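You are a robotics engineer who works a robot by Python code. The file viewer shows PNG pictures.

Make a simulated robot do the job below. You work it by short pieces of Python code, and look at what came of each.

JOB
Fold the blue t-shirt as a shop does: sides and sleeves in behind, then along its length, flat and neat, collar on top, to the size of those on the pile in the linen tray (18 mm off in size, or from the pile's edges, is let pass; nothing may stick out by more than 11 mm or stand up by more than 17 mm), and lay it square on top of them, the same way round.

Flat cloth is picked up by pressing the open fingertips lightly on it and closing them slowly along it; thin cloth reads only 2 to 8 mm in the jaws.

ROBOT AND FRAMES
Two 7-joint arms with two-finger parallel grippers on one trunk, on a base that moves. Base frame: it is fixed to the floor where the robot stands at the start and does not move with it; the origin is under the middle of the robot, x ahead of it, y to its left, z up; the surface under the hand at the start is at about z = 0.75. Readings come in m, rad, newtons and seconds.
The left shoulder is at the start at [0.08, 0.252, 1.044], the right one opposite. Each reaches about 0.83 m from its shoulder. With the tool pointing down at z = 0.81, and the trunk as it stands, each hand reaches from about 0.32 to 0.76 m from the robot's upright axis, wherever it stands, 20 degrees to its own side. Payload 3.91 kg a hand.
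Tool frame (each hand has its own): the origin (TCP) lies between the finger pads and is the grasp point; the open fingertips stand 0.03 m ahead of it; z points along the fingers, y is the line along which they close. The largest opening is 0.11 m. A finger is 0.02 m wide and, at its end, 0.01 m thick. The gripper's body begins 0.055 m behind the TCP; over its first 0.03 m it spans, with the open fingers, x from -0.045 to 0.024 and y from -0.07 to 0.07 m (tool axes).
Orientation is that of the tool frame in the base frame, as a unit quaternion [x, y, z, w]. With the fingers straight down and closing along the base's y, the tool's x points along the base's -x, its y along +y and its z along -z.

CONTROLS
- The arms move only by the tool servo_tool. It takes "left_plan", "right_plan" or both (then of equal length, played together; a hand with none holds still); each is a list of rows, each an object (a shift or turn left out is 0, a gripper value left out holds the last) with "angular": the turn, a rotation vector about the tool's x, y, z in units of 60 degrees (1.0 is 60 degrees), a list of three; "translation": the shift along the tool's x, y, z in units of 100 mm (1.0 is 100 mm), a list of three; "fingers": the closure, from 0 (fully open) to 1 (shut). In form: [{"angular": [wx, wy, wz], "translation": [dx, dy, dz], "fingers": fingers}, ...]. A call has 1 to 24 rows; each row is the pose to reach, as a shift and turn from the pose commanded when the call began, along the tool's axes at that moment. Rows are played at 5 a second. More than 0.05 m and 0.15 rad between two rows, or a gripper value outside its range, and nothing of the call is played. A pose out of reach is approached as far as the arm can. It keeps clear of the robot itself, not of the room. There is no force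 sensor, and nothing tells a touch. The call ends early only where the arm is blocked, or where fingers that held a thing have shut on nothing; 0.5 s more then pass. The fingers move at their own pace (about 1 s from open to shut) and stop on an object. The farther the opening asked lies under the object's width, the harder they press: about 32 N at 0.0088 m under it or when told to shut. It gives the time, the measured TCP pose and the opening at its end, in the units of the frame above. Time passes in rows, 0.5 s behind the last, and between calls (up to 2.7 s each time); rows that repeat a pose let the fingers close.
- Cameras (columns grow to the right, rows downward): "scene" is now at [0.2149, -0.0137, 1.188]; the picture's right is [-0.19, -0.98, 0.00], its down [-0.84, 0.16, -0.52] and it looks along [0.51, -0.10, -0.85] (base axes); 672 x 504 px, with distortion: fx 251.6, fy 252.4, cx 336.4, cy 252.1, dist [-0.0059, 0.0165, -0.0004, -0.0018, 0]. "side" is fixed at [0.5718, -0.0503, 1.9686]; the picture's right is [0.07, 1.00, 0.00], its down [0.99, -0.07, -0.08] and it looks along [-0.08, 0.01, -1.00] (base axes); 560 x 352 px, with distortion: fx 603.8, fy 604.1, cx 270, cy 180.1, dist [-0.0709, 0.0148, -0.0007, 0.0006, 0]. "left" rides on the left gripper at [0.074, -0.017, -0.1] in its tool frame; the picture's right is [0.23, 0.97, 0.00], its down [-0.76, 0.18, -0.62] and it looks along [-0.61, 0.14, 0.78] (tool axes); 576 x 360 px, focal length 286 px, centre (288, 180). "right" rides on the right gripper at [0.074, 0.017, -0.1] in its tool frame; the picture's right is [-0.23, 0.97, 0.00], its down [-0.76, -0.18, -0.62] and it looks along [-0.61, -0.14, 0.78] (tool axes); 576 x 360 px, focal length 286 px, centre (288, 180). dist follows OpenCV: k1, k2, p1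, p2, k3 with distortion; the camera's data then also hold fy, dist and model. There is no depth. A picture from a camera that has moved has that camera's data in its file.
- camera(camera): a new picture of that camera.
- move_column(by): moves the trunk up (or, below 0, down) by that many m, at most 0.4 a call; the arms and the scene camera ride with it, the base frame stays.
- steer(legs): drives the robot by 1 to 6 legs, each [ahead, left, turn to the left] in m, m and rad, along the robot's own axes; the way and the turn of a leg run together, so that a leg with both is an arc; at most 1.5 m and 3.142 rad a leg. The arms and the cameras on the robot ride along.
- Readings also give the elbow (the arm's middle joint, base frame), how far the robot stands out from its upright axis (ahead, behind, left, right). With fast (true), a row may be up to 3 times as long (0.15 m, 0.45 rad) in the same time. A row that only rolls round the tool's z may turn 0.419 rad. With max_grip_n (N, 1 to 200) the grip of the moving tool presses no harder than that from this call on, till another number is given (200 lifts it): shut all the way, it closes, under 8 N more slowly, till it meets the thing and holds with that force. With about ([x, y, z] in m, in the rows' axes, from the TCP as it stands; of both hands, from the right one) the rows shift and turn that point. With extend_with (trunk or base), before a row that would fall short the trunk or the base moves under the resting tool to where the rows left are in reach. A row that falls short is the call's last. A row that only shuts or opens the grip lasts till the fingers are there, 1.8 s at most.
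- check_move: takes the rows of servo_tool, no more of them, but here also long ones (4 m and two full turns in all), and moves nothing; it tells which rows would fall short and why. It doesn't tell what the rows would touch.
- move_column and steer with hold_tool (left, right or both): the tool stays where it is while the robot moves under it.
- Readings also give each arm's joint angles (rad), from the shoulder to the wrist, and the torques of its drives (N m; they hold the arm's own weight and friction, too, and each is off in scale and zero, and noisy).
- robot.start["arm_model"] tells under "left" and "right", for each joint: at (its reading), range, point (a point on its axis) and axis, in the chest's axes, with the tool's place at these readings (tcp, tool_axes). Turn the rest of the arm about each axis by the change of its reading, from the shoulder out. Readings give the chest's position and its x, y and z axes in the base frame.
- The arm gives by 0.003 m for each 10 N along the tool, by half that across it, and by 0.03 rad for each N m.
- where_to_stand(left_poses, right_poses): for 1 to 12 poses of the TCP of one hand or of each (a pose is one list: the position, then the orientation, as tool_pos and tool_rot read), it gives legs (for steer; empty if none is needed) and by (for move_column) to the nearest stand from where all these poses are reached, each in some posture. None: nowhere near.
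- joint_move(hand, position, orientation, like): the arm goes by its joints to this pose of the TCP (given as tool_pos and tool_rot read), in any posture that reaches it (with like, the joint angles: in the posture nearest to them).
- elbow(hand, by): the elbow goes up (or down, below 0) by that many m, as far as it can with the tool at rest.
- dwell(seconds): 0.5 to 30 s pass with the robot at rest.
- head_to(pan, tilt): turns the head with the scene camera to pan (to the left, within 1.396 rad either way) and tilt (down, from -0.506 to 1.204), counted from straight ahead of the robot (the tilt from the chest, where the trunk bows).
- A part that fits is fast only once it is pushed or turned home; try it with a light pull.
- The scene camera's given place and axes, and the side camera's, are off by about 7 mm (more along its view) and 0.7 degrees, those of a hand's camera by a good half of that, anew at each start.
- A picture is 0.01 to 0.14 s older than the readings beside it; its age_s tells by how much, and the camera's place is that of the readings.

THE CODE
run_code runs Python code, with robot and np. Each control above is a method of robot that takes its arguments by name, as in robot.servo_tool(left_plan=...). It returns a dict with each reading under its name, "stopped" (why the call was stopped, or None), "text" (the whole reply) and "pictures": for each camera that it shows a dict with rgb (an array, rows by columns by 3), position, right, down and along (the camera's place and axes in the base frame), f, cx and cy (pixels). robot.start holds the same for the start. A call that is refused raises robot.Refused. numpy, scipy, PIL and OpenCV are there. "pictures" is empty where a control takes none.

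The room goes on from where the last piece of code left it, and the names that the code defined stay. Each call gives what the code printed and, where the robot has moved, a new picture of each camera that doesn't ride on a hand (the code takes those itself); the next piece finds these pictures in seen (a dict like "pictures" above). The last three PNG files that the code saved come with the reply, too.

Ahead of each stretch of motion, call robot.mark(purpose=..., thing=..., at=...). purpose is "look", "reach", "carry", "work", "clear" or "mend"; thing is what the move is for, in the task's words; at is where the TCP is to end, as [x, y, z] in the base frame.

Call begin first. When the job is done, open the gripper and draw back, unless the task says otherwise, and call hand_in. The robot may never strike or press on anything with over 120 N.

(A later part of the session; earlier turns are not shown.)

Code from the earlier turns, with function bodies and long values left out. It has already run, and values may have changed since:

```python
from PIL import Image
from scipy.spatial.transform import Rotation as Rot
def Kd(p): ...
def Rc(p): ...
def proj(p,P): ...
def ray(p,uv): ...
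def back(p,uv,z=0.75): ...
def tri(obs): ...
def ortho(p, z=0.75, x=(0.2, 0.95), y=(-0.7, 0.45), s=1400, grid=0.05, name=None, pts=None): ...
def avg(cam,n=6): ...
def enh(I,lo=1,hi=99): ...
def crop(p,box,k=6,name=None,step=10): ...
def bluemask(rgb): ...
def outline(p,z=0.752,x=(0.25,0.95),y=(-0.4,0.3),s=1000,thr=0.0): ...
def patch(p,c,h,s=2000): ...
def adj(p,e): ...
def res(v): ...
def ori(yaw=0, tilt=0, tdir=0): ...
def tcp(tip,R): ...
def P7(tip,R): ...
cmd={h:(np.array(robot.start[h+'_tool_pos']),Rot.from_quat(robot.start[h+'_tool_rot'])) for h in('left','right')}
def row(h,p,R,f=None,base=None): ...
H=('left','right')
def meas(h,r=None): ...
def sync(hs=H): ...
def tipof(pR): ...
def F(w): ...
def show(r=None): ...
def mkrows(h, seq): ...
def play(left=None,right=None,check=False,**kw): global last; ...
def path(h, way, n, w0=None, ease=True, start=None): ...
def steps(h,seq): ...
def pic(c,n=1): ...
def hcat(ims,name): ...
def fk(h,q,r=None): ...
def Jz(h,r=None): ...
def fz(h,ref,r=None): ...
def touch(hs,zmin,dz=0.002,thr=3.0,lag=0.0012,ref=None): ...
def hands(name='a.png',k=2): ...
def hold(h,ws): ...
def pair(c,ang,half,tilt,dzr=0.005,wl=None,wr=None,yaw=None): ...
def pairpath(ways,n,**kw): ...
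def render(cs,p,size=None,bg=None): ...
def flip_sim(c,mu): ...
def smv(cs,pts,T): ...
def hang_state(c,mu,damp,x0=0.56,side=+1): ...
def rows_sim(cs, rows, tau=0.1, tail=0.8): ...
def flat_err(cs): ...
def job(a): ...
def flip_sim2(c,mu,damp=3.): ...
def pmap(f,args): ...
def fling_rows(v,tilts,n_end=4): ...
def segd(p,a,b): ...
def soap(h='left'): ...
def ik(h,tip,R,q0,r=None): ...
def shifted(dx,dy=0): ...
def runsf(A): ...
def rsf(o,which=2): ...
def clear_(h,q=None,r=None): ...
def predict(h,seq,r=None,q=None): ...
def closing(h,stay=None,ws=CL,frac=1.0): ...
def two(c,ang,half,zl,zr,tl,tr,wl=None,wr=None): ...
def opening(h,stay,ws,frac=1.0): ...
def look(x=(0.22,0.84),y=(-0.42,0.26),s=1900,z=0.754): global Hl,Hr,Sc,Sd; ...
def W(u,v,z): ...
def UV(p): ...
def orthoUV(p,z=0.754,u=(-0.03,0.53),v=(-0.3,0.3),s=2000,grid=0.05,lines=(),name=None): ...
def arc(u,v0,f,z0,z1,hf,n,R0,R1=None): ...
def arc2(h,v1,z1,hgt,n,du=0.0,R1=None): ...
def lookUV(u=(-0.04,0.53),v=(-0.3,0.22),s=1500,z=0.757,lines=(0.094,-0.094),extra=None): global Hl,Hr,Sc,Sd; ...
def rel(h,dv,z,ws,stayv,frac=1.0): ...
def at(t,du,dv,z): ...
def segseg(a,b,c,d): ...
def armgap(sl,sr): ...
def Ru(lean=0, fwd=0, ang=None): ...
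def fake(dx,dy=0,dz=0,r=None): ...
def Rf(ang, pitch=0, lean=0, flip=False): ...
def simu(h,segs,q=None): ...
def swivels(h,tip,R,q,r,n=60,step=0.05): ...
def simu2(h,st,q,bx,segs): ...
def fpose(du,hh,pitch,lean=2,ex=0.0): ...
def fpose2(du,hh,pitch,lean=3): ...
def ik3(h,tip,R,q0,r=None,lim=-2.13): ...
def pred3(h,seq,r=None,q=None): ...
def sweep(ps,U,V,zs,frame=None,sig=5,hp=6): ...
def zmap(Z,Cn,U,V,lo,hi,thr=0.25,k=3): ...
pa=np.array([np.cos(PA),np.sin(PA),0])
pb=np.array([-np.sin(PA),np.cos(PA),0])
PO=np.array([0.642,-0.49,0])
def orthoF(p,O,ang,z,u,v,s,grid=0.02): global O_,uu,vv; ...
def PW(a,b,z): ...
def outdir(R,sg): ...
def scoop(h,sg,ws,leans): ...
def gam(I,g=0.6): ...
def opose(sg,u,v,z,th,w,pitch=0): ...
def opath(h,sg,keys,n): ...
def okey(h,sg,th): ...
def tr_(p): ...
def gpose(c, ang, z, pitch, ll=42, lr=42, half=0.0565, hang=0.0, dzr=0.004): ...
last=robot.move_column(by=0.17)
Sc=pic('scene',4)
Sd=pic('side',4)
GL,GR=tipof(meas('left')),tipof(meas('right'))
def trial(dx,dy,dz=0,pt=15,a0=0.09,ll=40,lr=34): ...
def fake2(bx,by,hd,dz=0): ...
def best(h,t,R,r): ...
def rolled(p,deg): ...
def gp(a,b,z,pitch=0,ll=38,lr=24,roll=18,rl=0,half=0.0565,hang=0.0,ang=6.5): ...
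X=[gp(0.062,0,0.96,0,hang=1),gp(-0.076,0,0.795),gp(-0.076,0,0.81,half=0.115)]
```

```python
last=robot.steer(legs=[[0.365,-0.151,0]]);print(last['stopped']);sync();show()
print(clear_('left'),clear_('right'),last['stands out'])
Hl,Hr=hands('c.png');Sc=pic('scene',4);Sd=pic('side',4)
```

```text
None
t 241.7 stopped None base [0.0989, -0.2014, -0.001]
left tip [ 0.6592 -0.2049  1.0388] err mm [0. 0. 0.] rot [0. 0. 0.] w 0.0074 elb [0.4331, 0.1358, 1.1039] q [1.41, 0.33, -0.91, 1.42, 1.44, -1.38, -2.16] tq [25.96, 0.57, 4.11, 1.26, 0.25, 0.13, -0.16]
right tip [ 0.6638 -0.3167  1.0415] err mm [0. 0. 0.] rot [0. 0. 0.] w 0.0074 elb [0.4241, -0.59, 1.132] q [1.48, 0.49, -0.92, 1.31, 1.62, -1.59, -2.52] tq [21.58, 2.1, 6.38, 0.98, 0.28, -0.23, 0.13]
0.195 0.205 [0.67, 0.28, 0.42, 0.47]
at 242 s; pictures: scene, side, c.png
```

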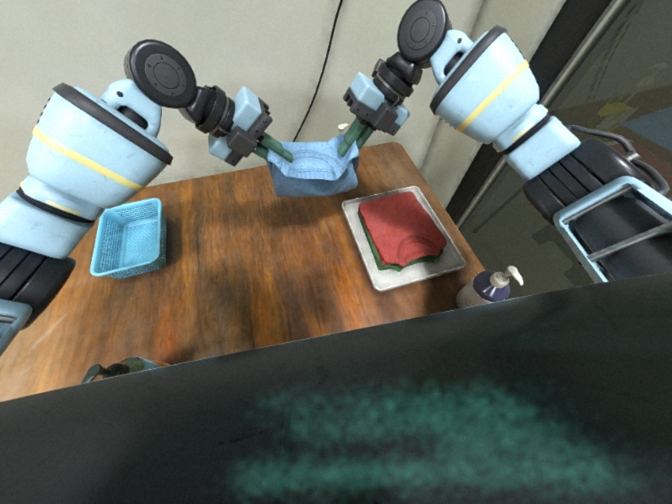

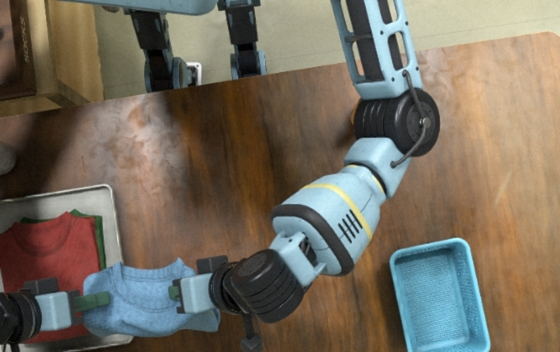

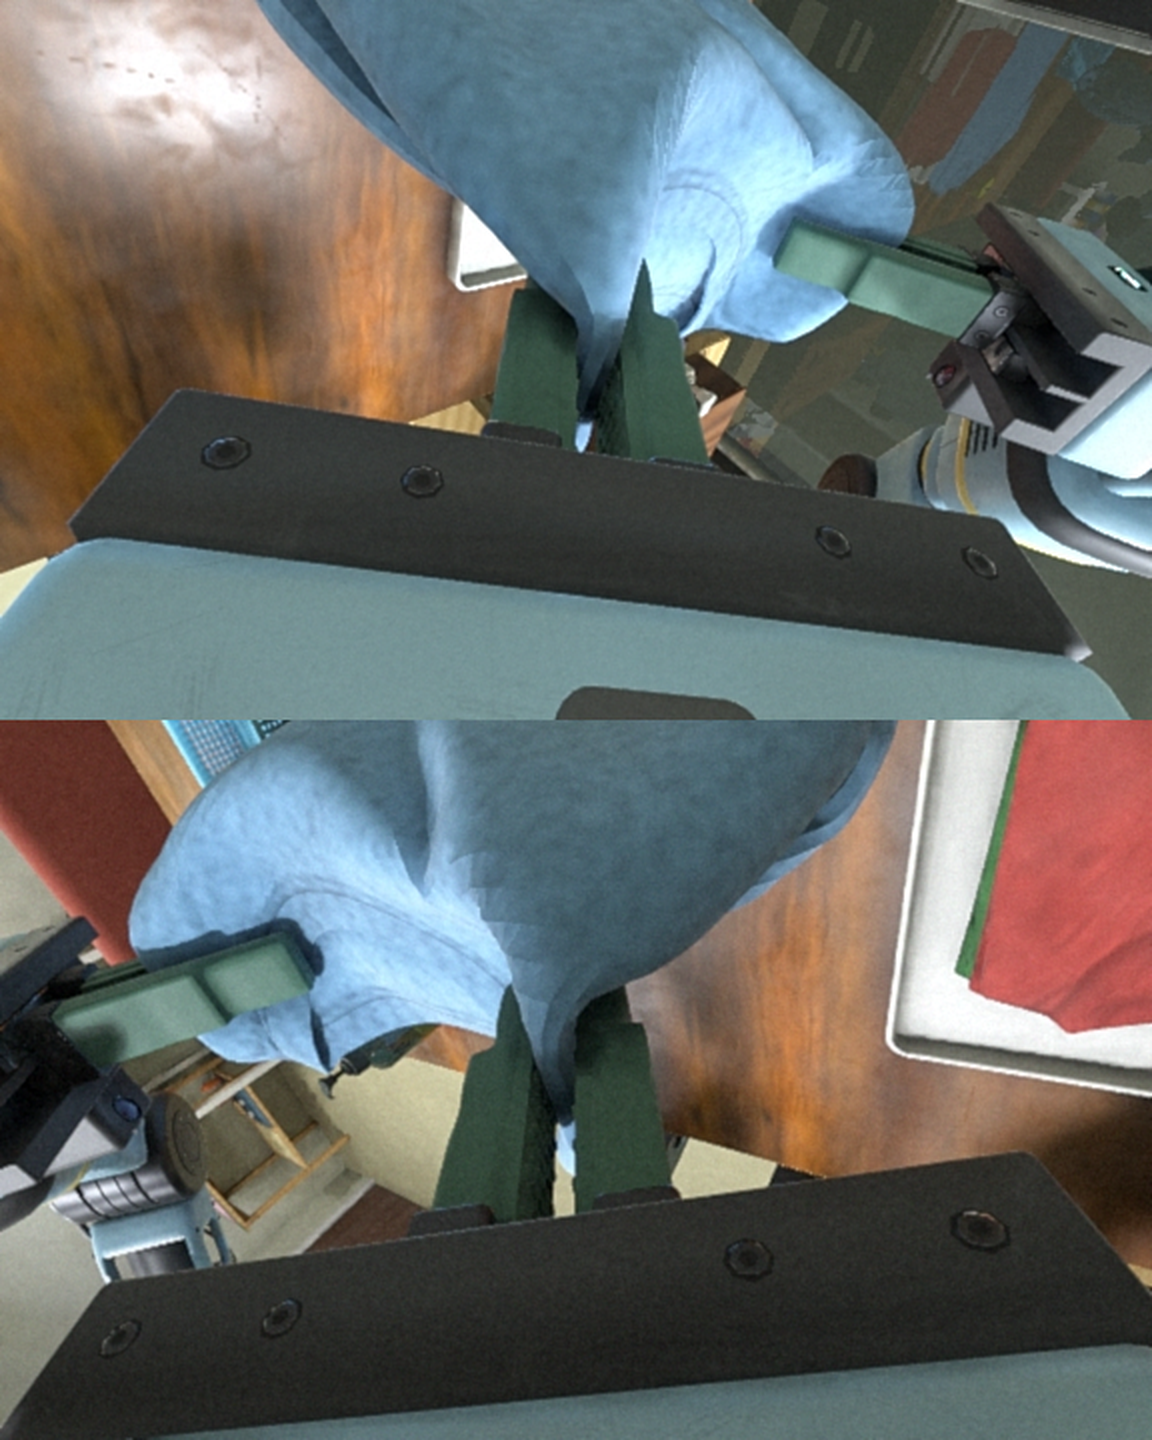

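```python
Sc_pile=Sc;Hr_pile=Hr
def laypath(n1=8):
    A=gp(0.06,0,1.0,5,hang=1,rl=8)
    s=pairpath([A],n1)
    ways=[gp(0.055,0,0.955,5,hang=1,rl=8),gp(0.0,0,0.91,3,hang=0.7,rl=5),gp(-0.055,0,0.845,0,hang=0.3),gp(-0.076,0,0.80),gp(-0.076,0,0.81,half=0.115)]
    return [s[i]+path(h,[w[i] for w in ways],14,start=s[i][-1][:2]) for i,h in enumerate(H)]
sl,sr=laypath()
for h,s in (('left',sl),('right',sr)): print(h,steps(h,s),pred3(h,s))
r=play(sl,sr,check=True)
for h,s in (('left',sl),('right',sr)): print(h,pred3(h,s,fake2(0.0989,-0.2014,0,-0.08)))
```

```text
left (np.float64(0.036), 0.028) ([0.199, 0.207, 0.22, 0.238, 0.238, 0.228, 0.223, 0.221, 0.214, 0.209, 0.206, 0.216, 0.237, 0.256, 0.248, 0.237, 0.23, 0.225, 0.221, 0.202, 0.178, 0.159], array([0.386, 0.021, 1.006]), array([ 1.11,  0.  , -1.28,  1.26,  0.98, -0.93, -1.89]), np.float64(0.0002))
right (np.float64(0.036), 0.045) ([0.205, 0.206, 0.209, 0.213, 0.218, 0.222, 0.227, 0.23, 0.224, 0.216, 0.207, 0.198, 0.19, 0.184, 0.176, 0.167, 0.154, 0.137, 0.135, 0.14, 0.147, 0.155], array([ 0.296, -0.712,  1.085]), array([ 1.06,  0.95, -0.93,  1.19,  1.61, -1.41, -2.94]), np.float64(0.0002))
every row is in reach
left ([0.162, 0.17, 0.182, 0.198, 0.216, 0.228, 0.223, 0.221, 0.214, 0.209, 0.206, 0.216, 0.223, 0.211, 0.201, 0.193, 0.185, 0.179, 0.175, 0.162, 0.145, 0.13], array([0.425, 0.037, 0.948]), array([ 1.34,  0.04, -1.27,  1.5 ,  0.97, -1.09, -1.69]), np.float64(0.0002))
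right ([0.159, 0.159, 0.16, 0.163, 0.167, 0.171, 0.174, 0.177, 0.17, 0.162, 0.154, 0.145, 0.141, 0.141, 0.14, 0.136, 0.128, 0.117, 0.116, 0.122, 0.131, 0.139], array([ 0.29 , -0.737,  1.035]), array([ 1.22,  1.09, -0.85,  1.42,  1.67, -1.52, -2.8 ]), np.float64(0.0002))
at 242 s; pictures: scene, side
```

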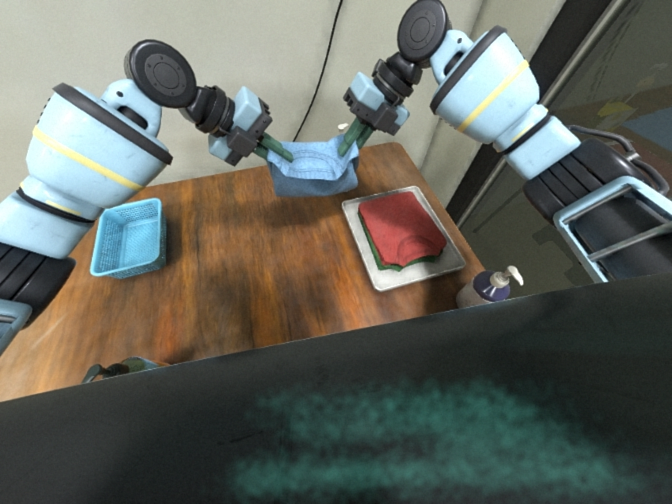

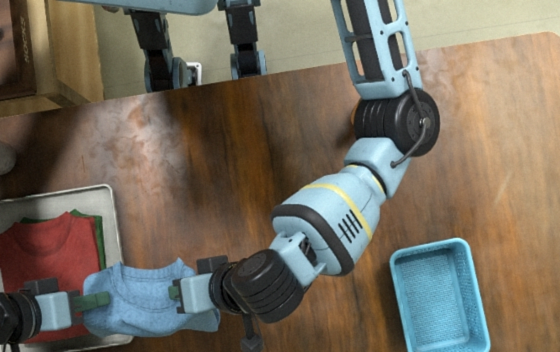

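```python
sl,sr=pairpath([gp(0.06,0,0.995,5,hang=1,rl=8)],11)
for h,s in (('left',sl),('right',sr)): print(h,steps(h,s))
play(sl,sr);show()
Hl,Hr=hands('c.png');Sc=pic('scene',6);Sd=pic('side',4)
Image.fromarray(gam(Sc['rgb'][120:310,320:500],0.8)).resize((1170,1235),Image.BICUBIC).save('a.png')
```

```text
left (np.float64(0.027), 0.021)
right (np.float64(0.026), 0.033)
t 245.6 stopped None base [0.099, -0.2014, -0.001]
left tip [ 0.6934 -0.4295  0.9968] err mm [-1.8 -2.4  0.1] rot [-0.002 -0.006 -0.006] w 0.0074 elb [0.4361, -0.082, 1.1701] q [1.64, -0.32, -1.26, 0.58, 1.47, -1.0, -2.1] tq [26.82, 0.07, 1.74, 0.66, -0.26, 0.08, 0.03]
right tip [ 0.7067 -0.5385  0.9976] err mm [-1.4  0.7  0.1] rot [ 0.006 -0.005  0.004] w 0.0074 elb [0.3989, -0.6428, 1.1521] q [1.52, 0.67, -0.9, 0.94, 1.52, -1.68, -2.82] tq [20.9, 5.48, 5.17, 0.94, -0.5, 0.01, 0.28]
at 246 s; pictures: scene, side, c.png, a.png
```

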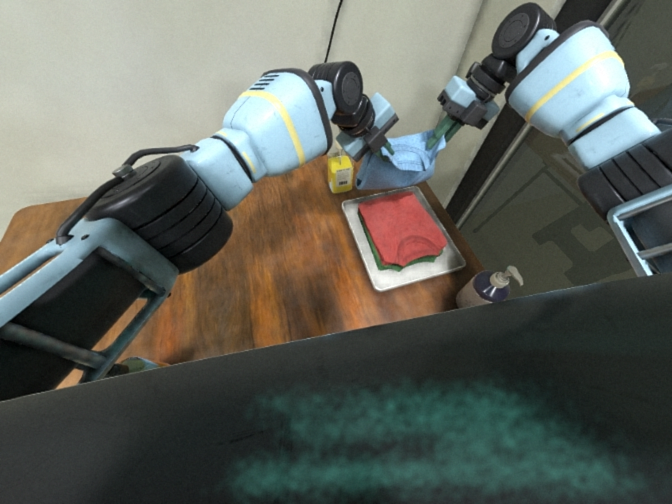

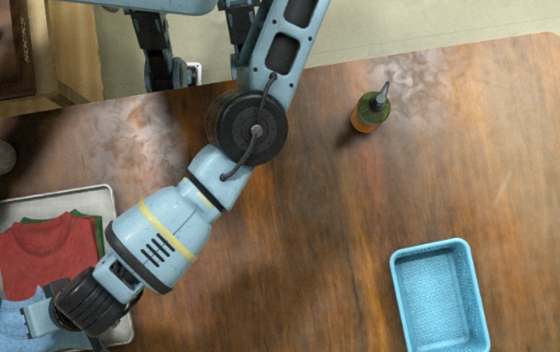

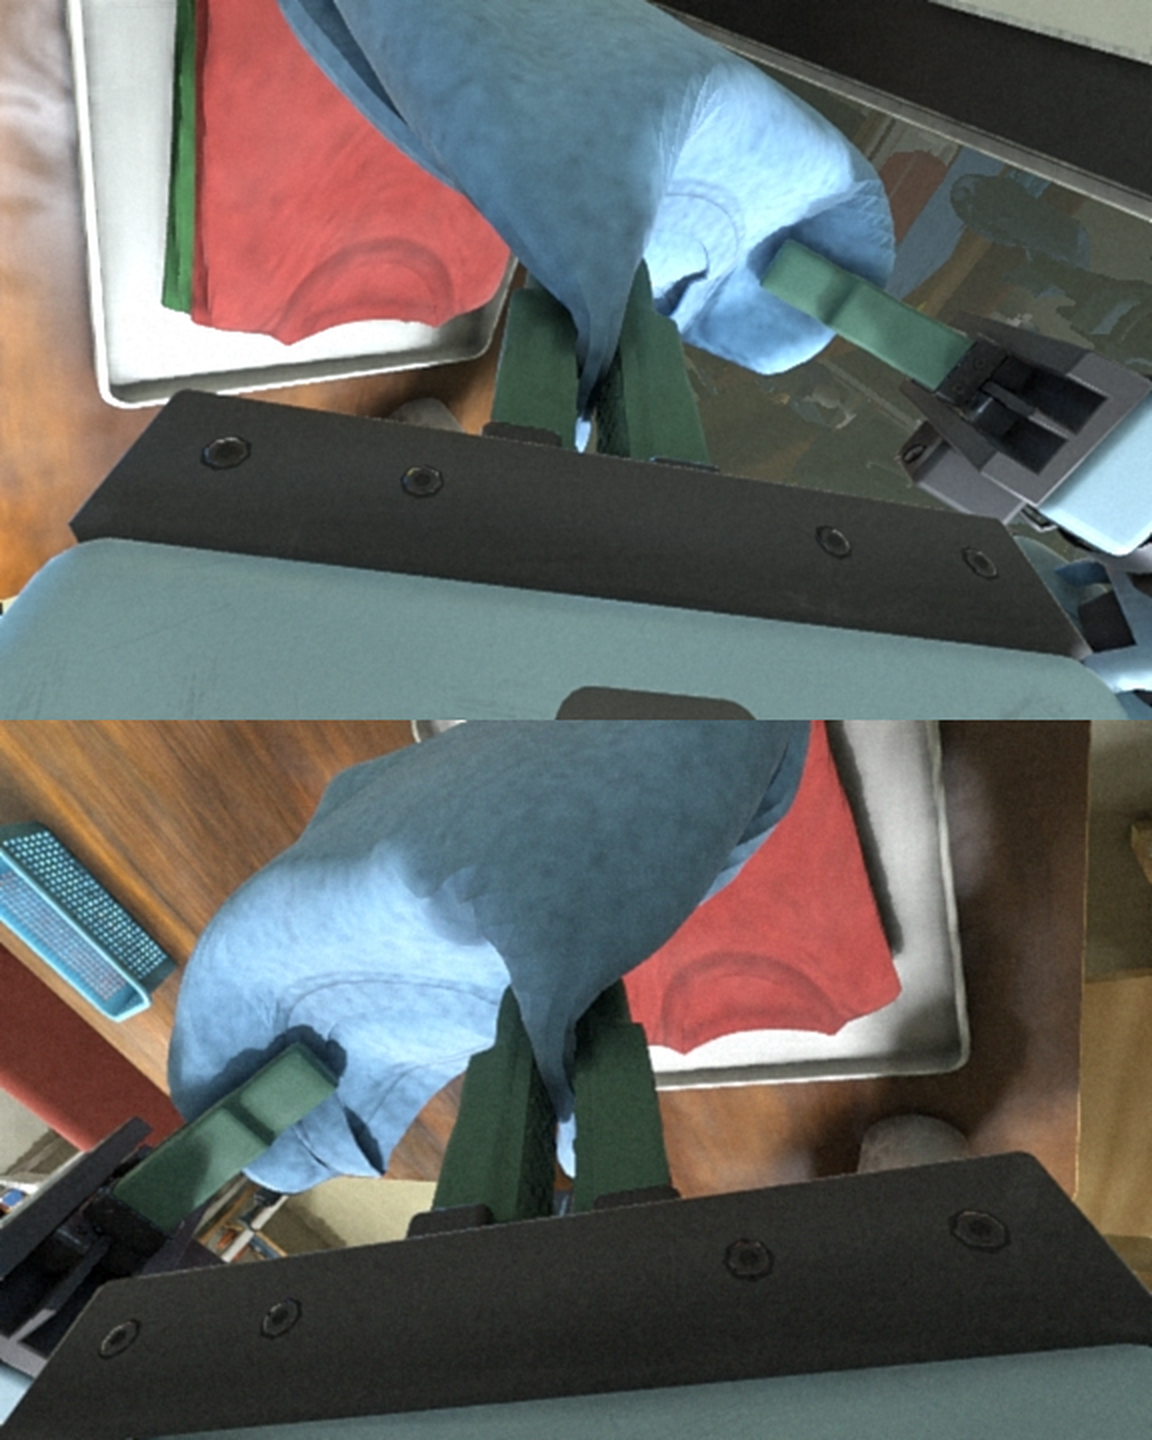

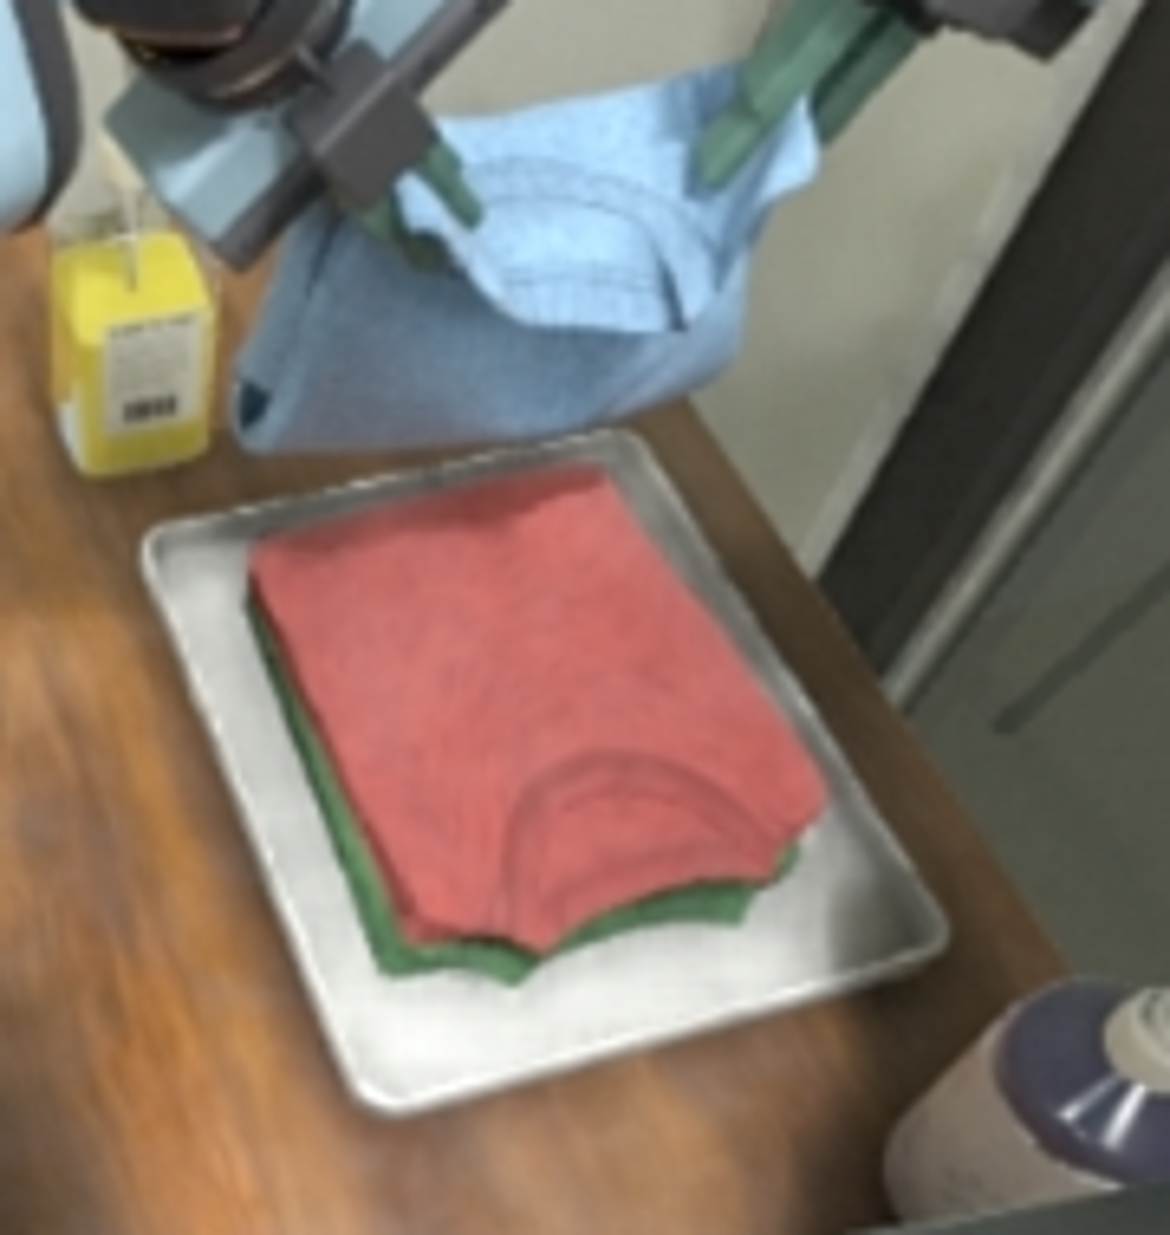

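```python
def AB(p): d=np.asarray(p)[...,:2]-PO[:2];return np.round([d@pa[:2],d@pb[:2]],4)
Hl,Hr=pic('left',4),pic('right',4)
hcat([orthoF(p,PO,6.5,0.782,(-0.15,0.15),(-0.13,0.13),2200) for p in (Hl,Hr,Sc)],'a.png')
sc=lambda x,y:(320+x/6.5-0.42,120+y/6.5-0.42)
for nm,l,r,s in (('tipL',(290/2,344/2),(686/2,(1053-720)/2),sc(540,950)),('tipR',(437/2,325/2),(836/2,(1034-720)/2),sc(768,882)),('cornerR',(494/2,298/2),(901/2,(993-720)/2),sc(828,800))):
    X,e=tri([(Hl,np.array(l)),(Hr,np.array(r)),(Sc,np.array(s))]);print(nm,AB(X),round(X[2],4),e)
    for p,q in ((Hl,l),(Hr,r),(Sc,s)): print('   ',AB(back(p,np.array([q]),0.782)[0]))
for nm,s in (('botL',sc(248,448)),('botR',sc(722,378))):
    print(nm,[(z,AB(back(Sc,np.array([s]),z)[0]).tolist()) for z in (0.81,0.82,0.83,0.84)])
print('pinch',AB(tipof(meas('left'))),AB(tipof(meas('right'))))
```

```text
tipL [-0.1223  0.0473] 0.7804 [array([-3.7, -0.2]), array([1.9, 0.7]), array([ 0.4, -1. ])]
    [-0.122   0.0433]
    [-0.1195  0.0488]
    [-0.1254  0.0503]
tipR [-0.1202 -0.0591] 0.78 [array([-2.9,  0.5]), array([2.8, 0.4]), array([-0.1, -1.1])]
    [-0.1184 -0.0625]
    [-0.1175 -0.0565]
    [-0.1243 -0.0562]
cornerR [-0.0935 -0.1   ] 0.7861 [array([-2.7, -0.2]), array([3.6, 1.5]), array([-0.3, -1.1])]
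    [-0.097 -0.109]
    [-0.0935 -0.0963]
    [-0.0951 -0.1018]
botL [(0.81, [0.151, 0.0812]), (0.82, [0.1418, 0.0854]), (0.83, [0.1325, 0.0895]), (0.84, [0.1233, 0.0937])]
botR [(0.81, [0.1275, -0.1594]), (0.82, [0.1187, -0.151]), (0.83, [0.1098, -0.1426]), (0.84, [0.101, -0.1342])]
pinch [0.0579 0.0542] [ 0.0588 -0.0555]
at 246 s; pictures: a.png
```

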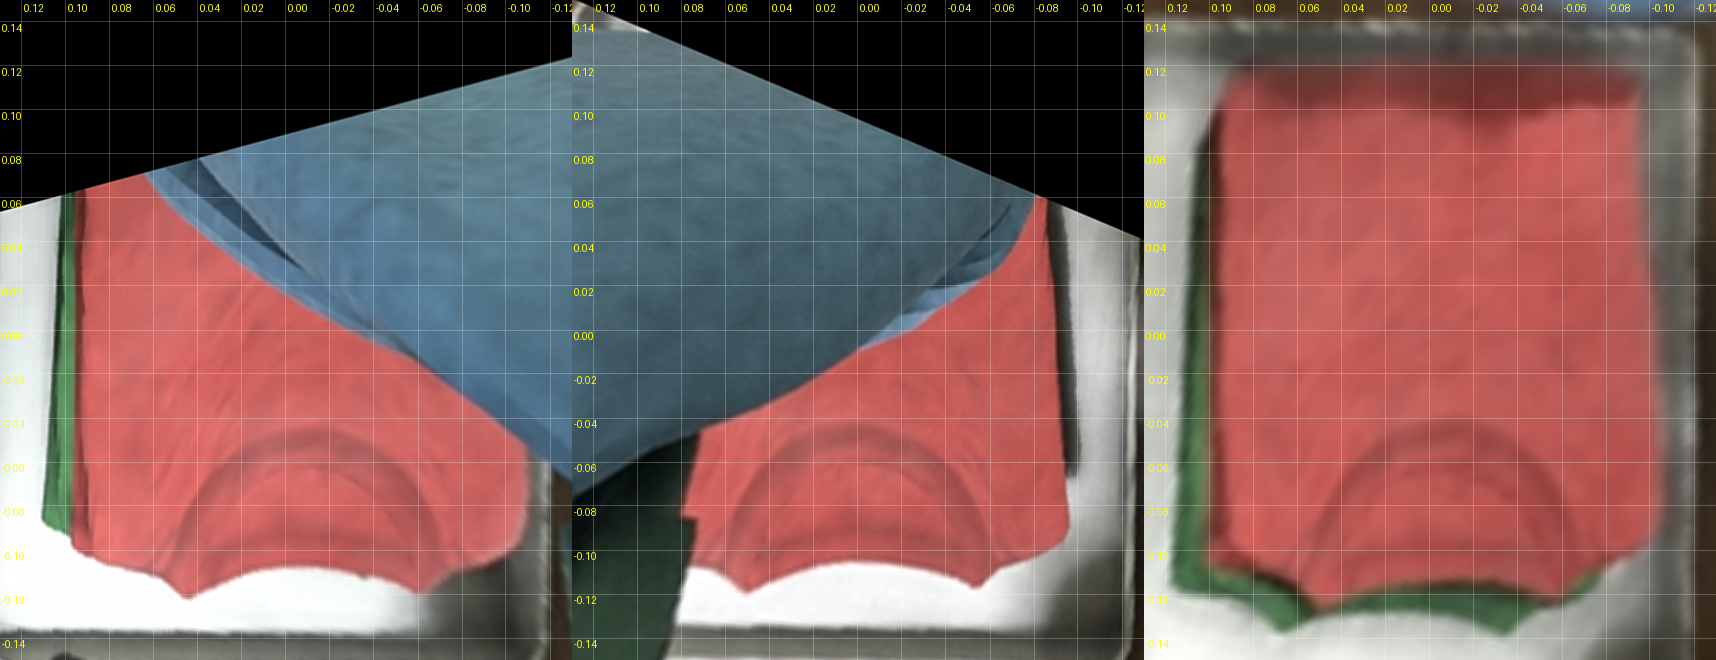

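```python
def dcat(h,a=0.035,L=0.2): s=np.sqrt(h*h+2*a*h);return L-s+a*np.arcsinh(s/a)
ways=[gp(0.06,0.003,0.957,5,hang=1,rl=12,half=0.0545,ang=8.5)]
for hh,b,ang,hg,rl,pt in ((0.13,0.003,8,0.8,11,4),(0.10,0.002,7.5,0.6,9,2),(0.065,0.001,7,0.4,7,0)):
    ways.append(gp(0.133-dcat(hh),b,0.795+hh,pt,hang=hg,rl=rl,half=0.0545,ang=ang));print(hh,0.133-dcat(hh))
sl,sr=pairpath(ways,14)
for h,s in (('left',sl),('right',sr)): print(h,steps(h,s),pred3(h,s))
r=play(sl,sr,check=True)
if 'every row is in reach' in r['text']:
    play(sl,sr);show();print(clear_('right'))
    Hl,Hr=hands('c.png');Sc=pic('scene',6);Sd=pic('side',4)
    Image.fromarray(gam(Sc['rgb'][140:310,320:500],0.8)).resize((1170,1105),Image.BICUBIC).save('b.png')
    hcat([orthoF(p,PO,6.5,0.80,(-0.15,0.17),(-0.14,0.14),2500) for p in (Sd,Sc)],'a.png')
```

```text
0.13 0.01611461834343396
0.1 -0.007520000268210425
0.065 -0.033204194824227984
left (np.float64(0.018), 0.03) ([0.215, 0.211, 0.208, 0.206, 0.21, 0.223, 0.236, 0.244, 0.251, 0.258, 0.265, 0.262, 0.26, 0.258], array([ 0.421, -0.044,  1.082]), array([ 1.38, -0.19, -1.44,  0.92,  1.31, -0.83, -1.83]), np.float64(0.0002))
right (np.float64(0.018), 0.015) ([0.222, 0.218, 0.214, 0.21, 0.203, 0.194, 0.189, 0.185, 0.18, 0.176, 0.171, 0.168, 0.164, 0.162], array([ 0.329, -0.688,  1.088]), array([ 1.17,  0.85, -0.91,  1.25,  1.55, -1.5 , -2.76]), np.float64(0.0002))
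every row is in reach
t 249.2 stopped None base [0.0991, -0.2014, -0.001]
left tip [ 0.6001 -0.4401  0.8614] err mm [-1.1 -1.2  0.6] rot [-0.006  0.001 -0.004] w 0.0074 elb [0.4199, -0.0441, 1.081] q [1.37, -0.19, -1.44, 0.92, 1.31, -0.83, -1.84] tq [22.32, -6.56, 3.18, 0.97, 0.19, -0.03, 0.06]
right tip [ 0.6156 -0.5469  0.8644] err mm [-1.1 -0.2  1. ] rot [ 0.002 -0.007  0.001] w 0.0074 elb [0.3269, -0.6909, 1.091] q [1.17, 0.86, -0.93, 1.26, 1.56, -1.49, -2.76] tq [17.38, 7.83, 6.69, -0.07, -0.11, -0.19, 0.25]
0.164
at 249 s; pictures: scene, side, c.png, b.png, a.png
```

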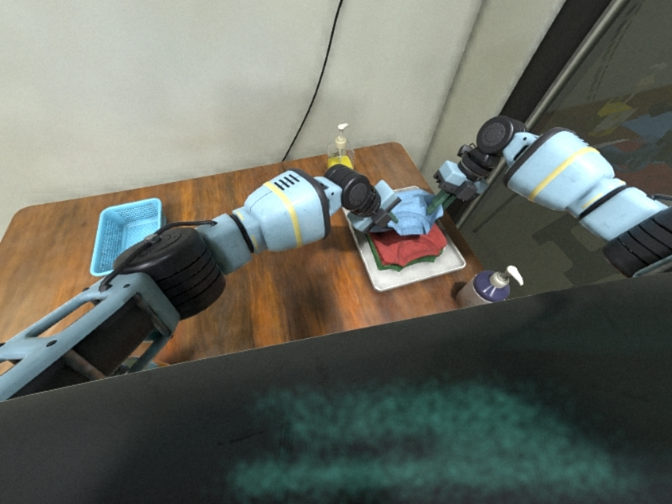

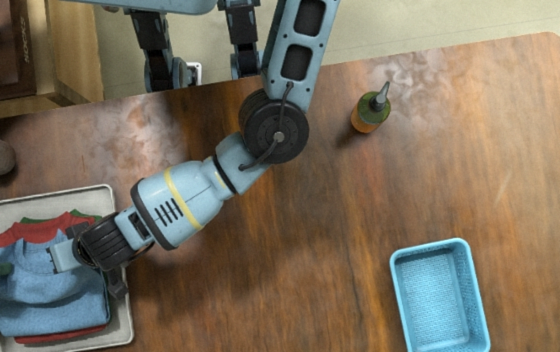

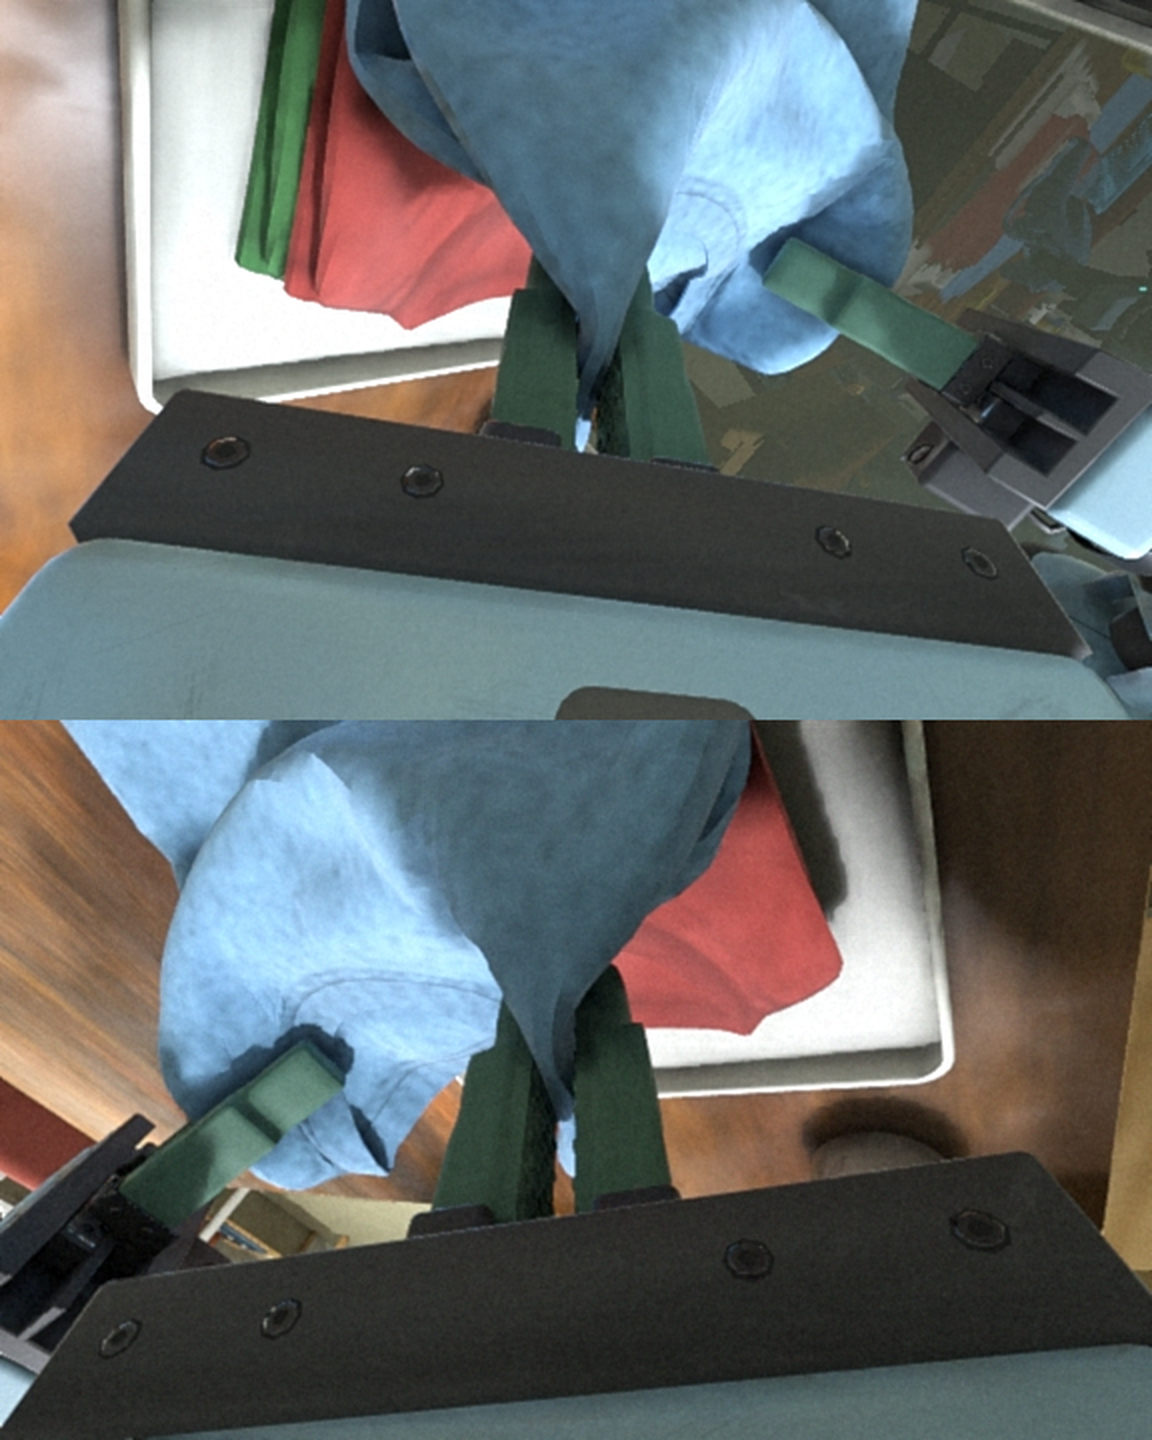

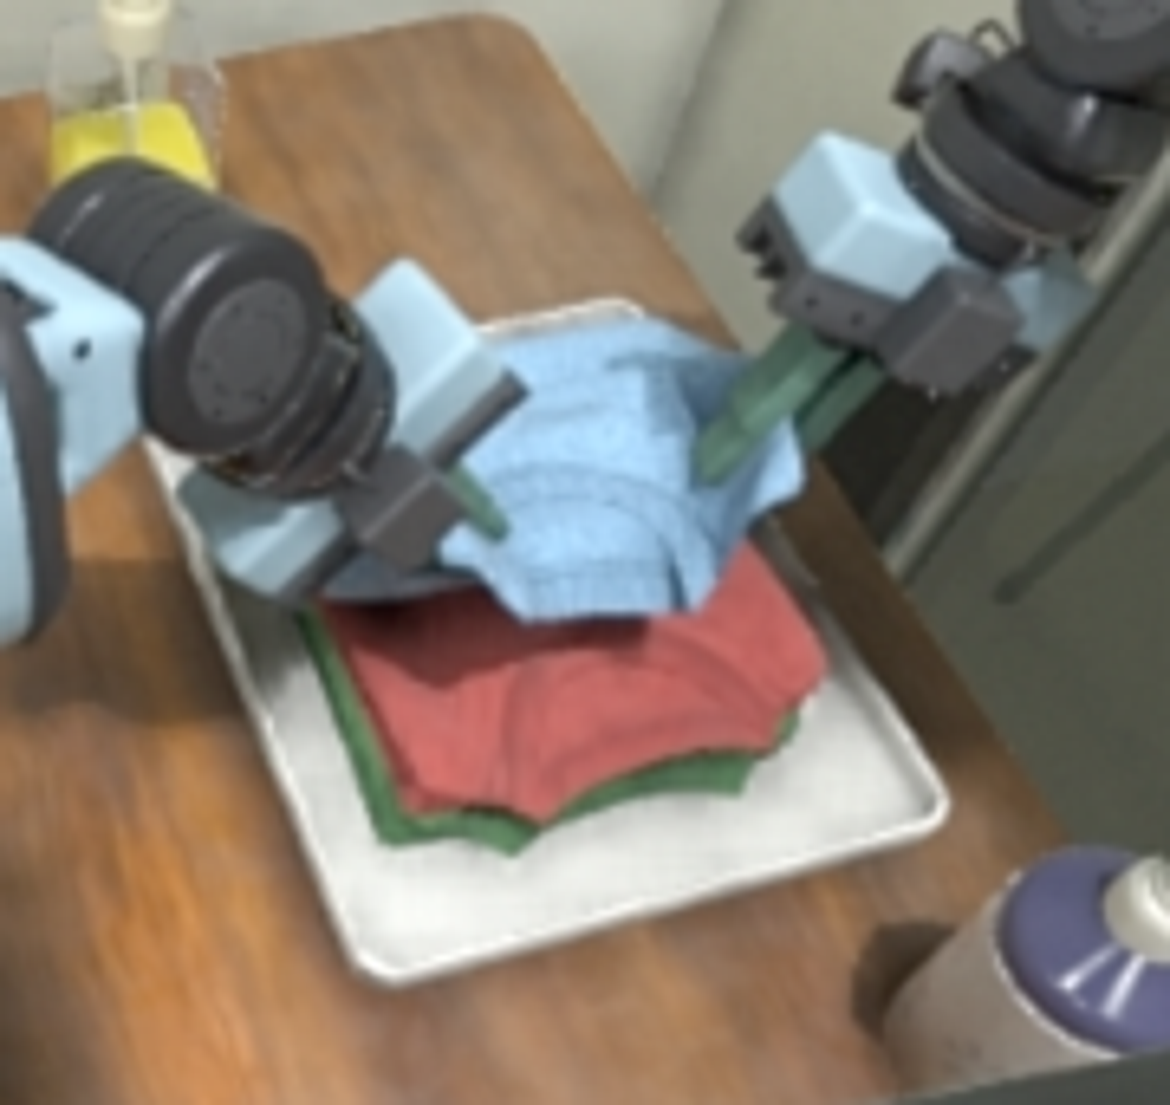

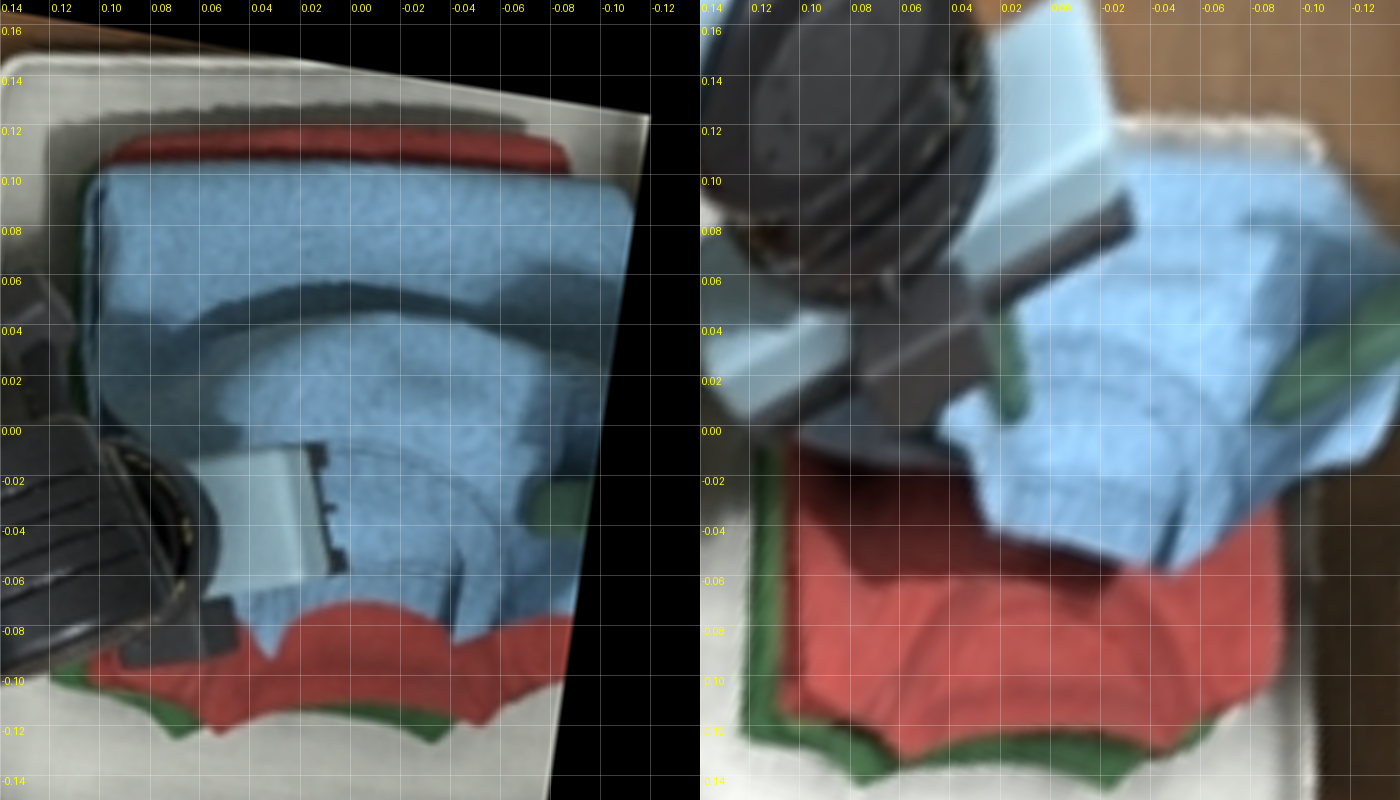

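```python
ways=[gp(-0.003,0.002,0.90,3,hang=0.6,rl=9,half=0.0545,ang=7.3),gp(0.04,0.004,0.955,9,hang=1,rl=11,half=0.0545,ang=8),gp(0.072,0.007,0.982,14,hang=1,rl=12,half=0.0545,ang=9),gp(0.083,0.008,0.978,15,hang=1,rl=12,half=0.0545,ang=9.5)]
sl,sr=pairpath(ways,12)
ways2=[gp(0.083,0.008,0.952,15,hang=1,rl=12,half=0.0545,ang=9.5)]
for hh,b,ang,hg,rl,pt in ((0.127,0.007,9,0.8,11,11),(0.097,0.005,8,0.6,9,7),(0.06,0.003,7,0.4,7,3)):
    ways2.append(gp(0.155-dcat(hh),b,0.795+hh,pt,hang=hg,rl=rl,half=0.0545,ang=ang))
sl2=path('left',[w[0] for w in ways2],12,start=sl[-1][:2]);sr2=path('right',[w[1] for w in ways2],12,start=sr[-1][:2])
for h,s in (('left',sl+sl2),('right',sr+sr2)): print(h,steps(h,s),pred3(h,s))
r=play(sl+sl2,sr+sr2,check=True)
if 'every row is in reach' in r['text']:
    robot.mark(purpose='mend',thing='folded blue t-shirt, set down short',at=tcp(*gp(-0.073,0,0.795)[0][:2]).tolist())
    play(sl,sr);show()
    Sc=pic('scene',6);Sd=pic('side',4)
    Image.fromarray(gam(Sc['rgb'][120:290,320:500],0.8)).resize((1170,1105),Image.BICUBIC).save('b.png')
    hcat([orthoF(p,PO,6.5,0.81,(-0.15,0.19),(-0.14,0.14),2300) for p in (Sd,Sc,)],'a.png')
```

```text
left (np.float64(0.02), 0.032) ([0.26, 0.263, 0.261, 0.253, 0.246, 0.239, 0.233, 0.227, 0.223, 0.219, 0.213, 0.205, 0.201, 0.197, 0.195, 0.202, 0.217, 0.229, 0.236, 0.243, 0.25, 0.256, 0.262, 0.262], array([ 0.419, -0.05 ,  1.083]), array([ 1.38, -0.21, -1.44,  0.86,  1.3 , -0.8 , -1.89]), np.float64(0.0002))
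right (np.float64(0.02), 0.034) ([0.167, 0.171, 0.175, 0.18, 0.186, 0.191, 0.195, 0.199, 0.204, 0.208, 0.21, 0.211, 0.207, 0.202, 0.198, 0.192, 0.187, 0.183, 0.179, 0.174, 0.17, 0.165, 0.162, 0.159], array([ 0.336, -0.681,  1.087]), array([ 1.18,  0.82, -0.92,  1.2 ,  1.54, -1.45, -2.8 ]), np.float64(0.0002))
every row is in reach
t 252.2 stopped None base [0.0991, -0.2014, -0.001]
left tip [ 0.7135 -0.4201  0.9798] err mm [-1.  -1.   0.1] rot [-0.005 -0.001 -0.006] w 0.0074 elb [0.441, -0.0609, 1.1562] q [1.61, -0.25, -1.36, 0.73, 1.29, -0.87, -1.88] tq [26.49, -1.58, 2.84, 0.73, -0.3, 0.17, 0.05]
right tip [ 0.7313 -0.5257  0.9799] err mm [-1.   0.6 -0.5] rot [0.003 0.006 0.007] w 0.0074 elb [0.3952, -0.643, 1.1389] q [1.46, 0.67, -0.89, 0.96, 1.52, -1.52, -2.94] tq [21.65, 4.79, 5.3, 1.19, -0.18, 0.14, 0.19]
at 253 s; pictures: scene, side, b.png, a.png
```

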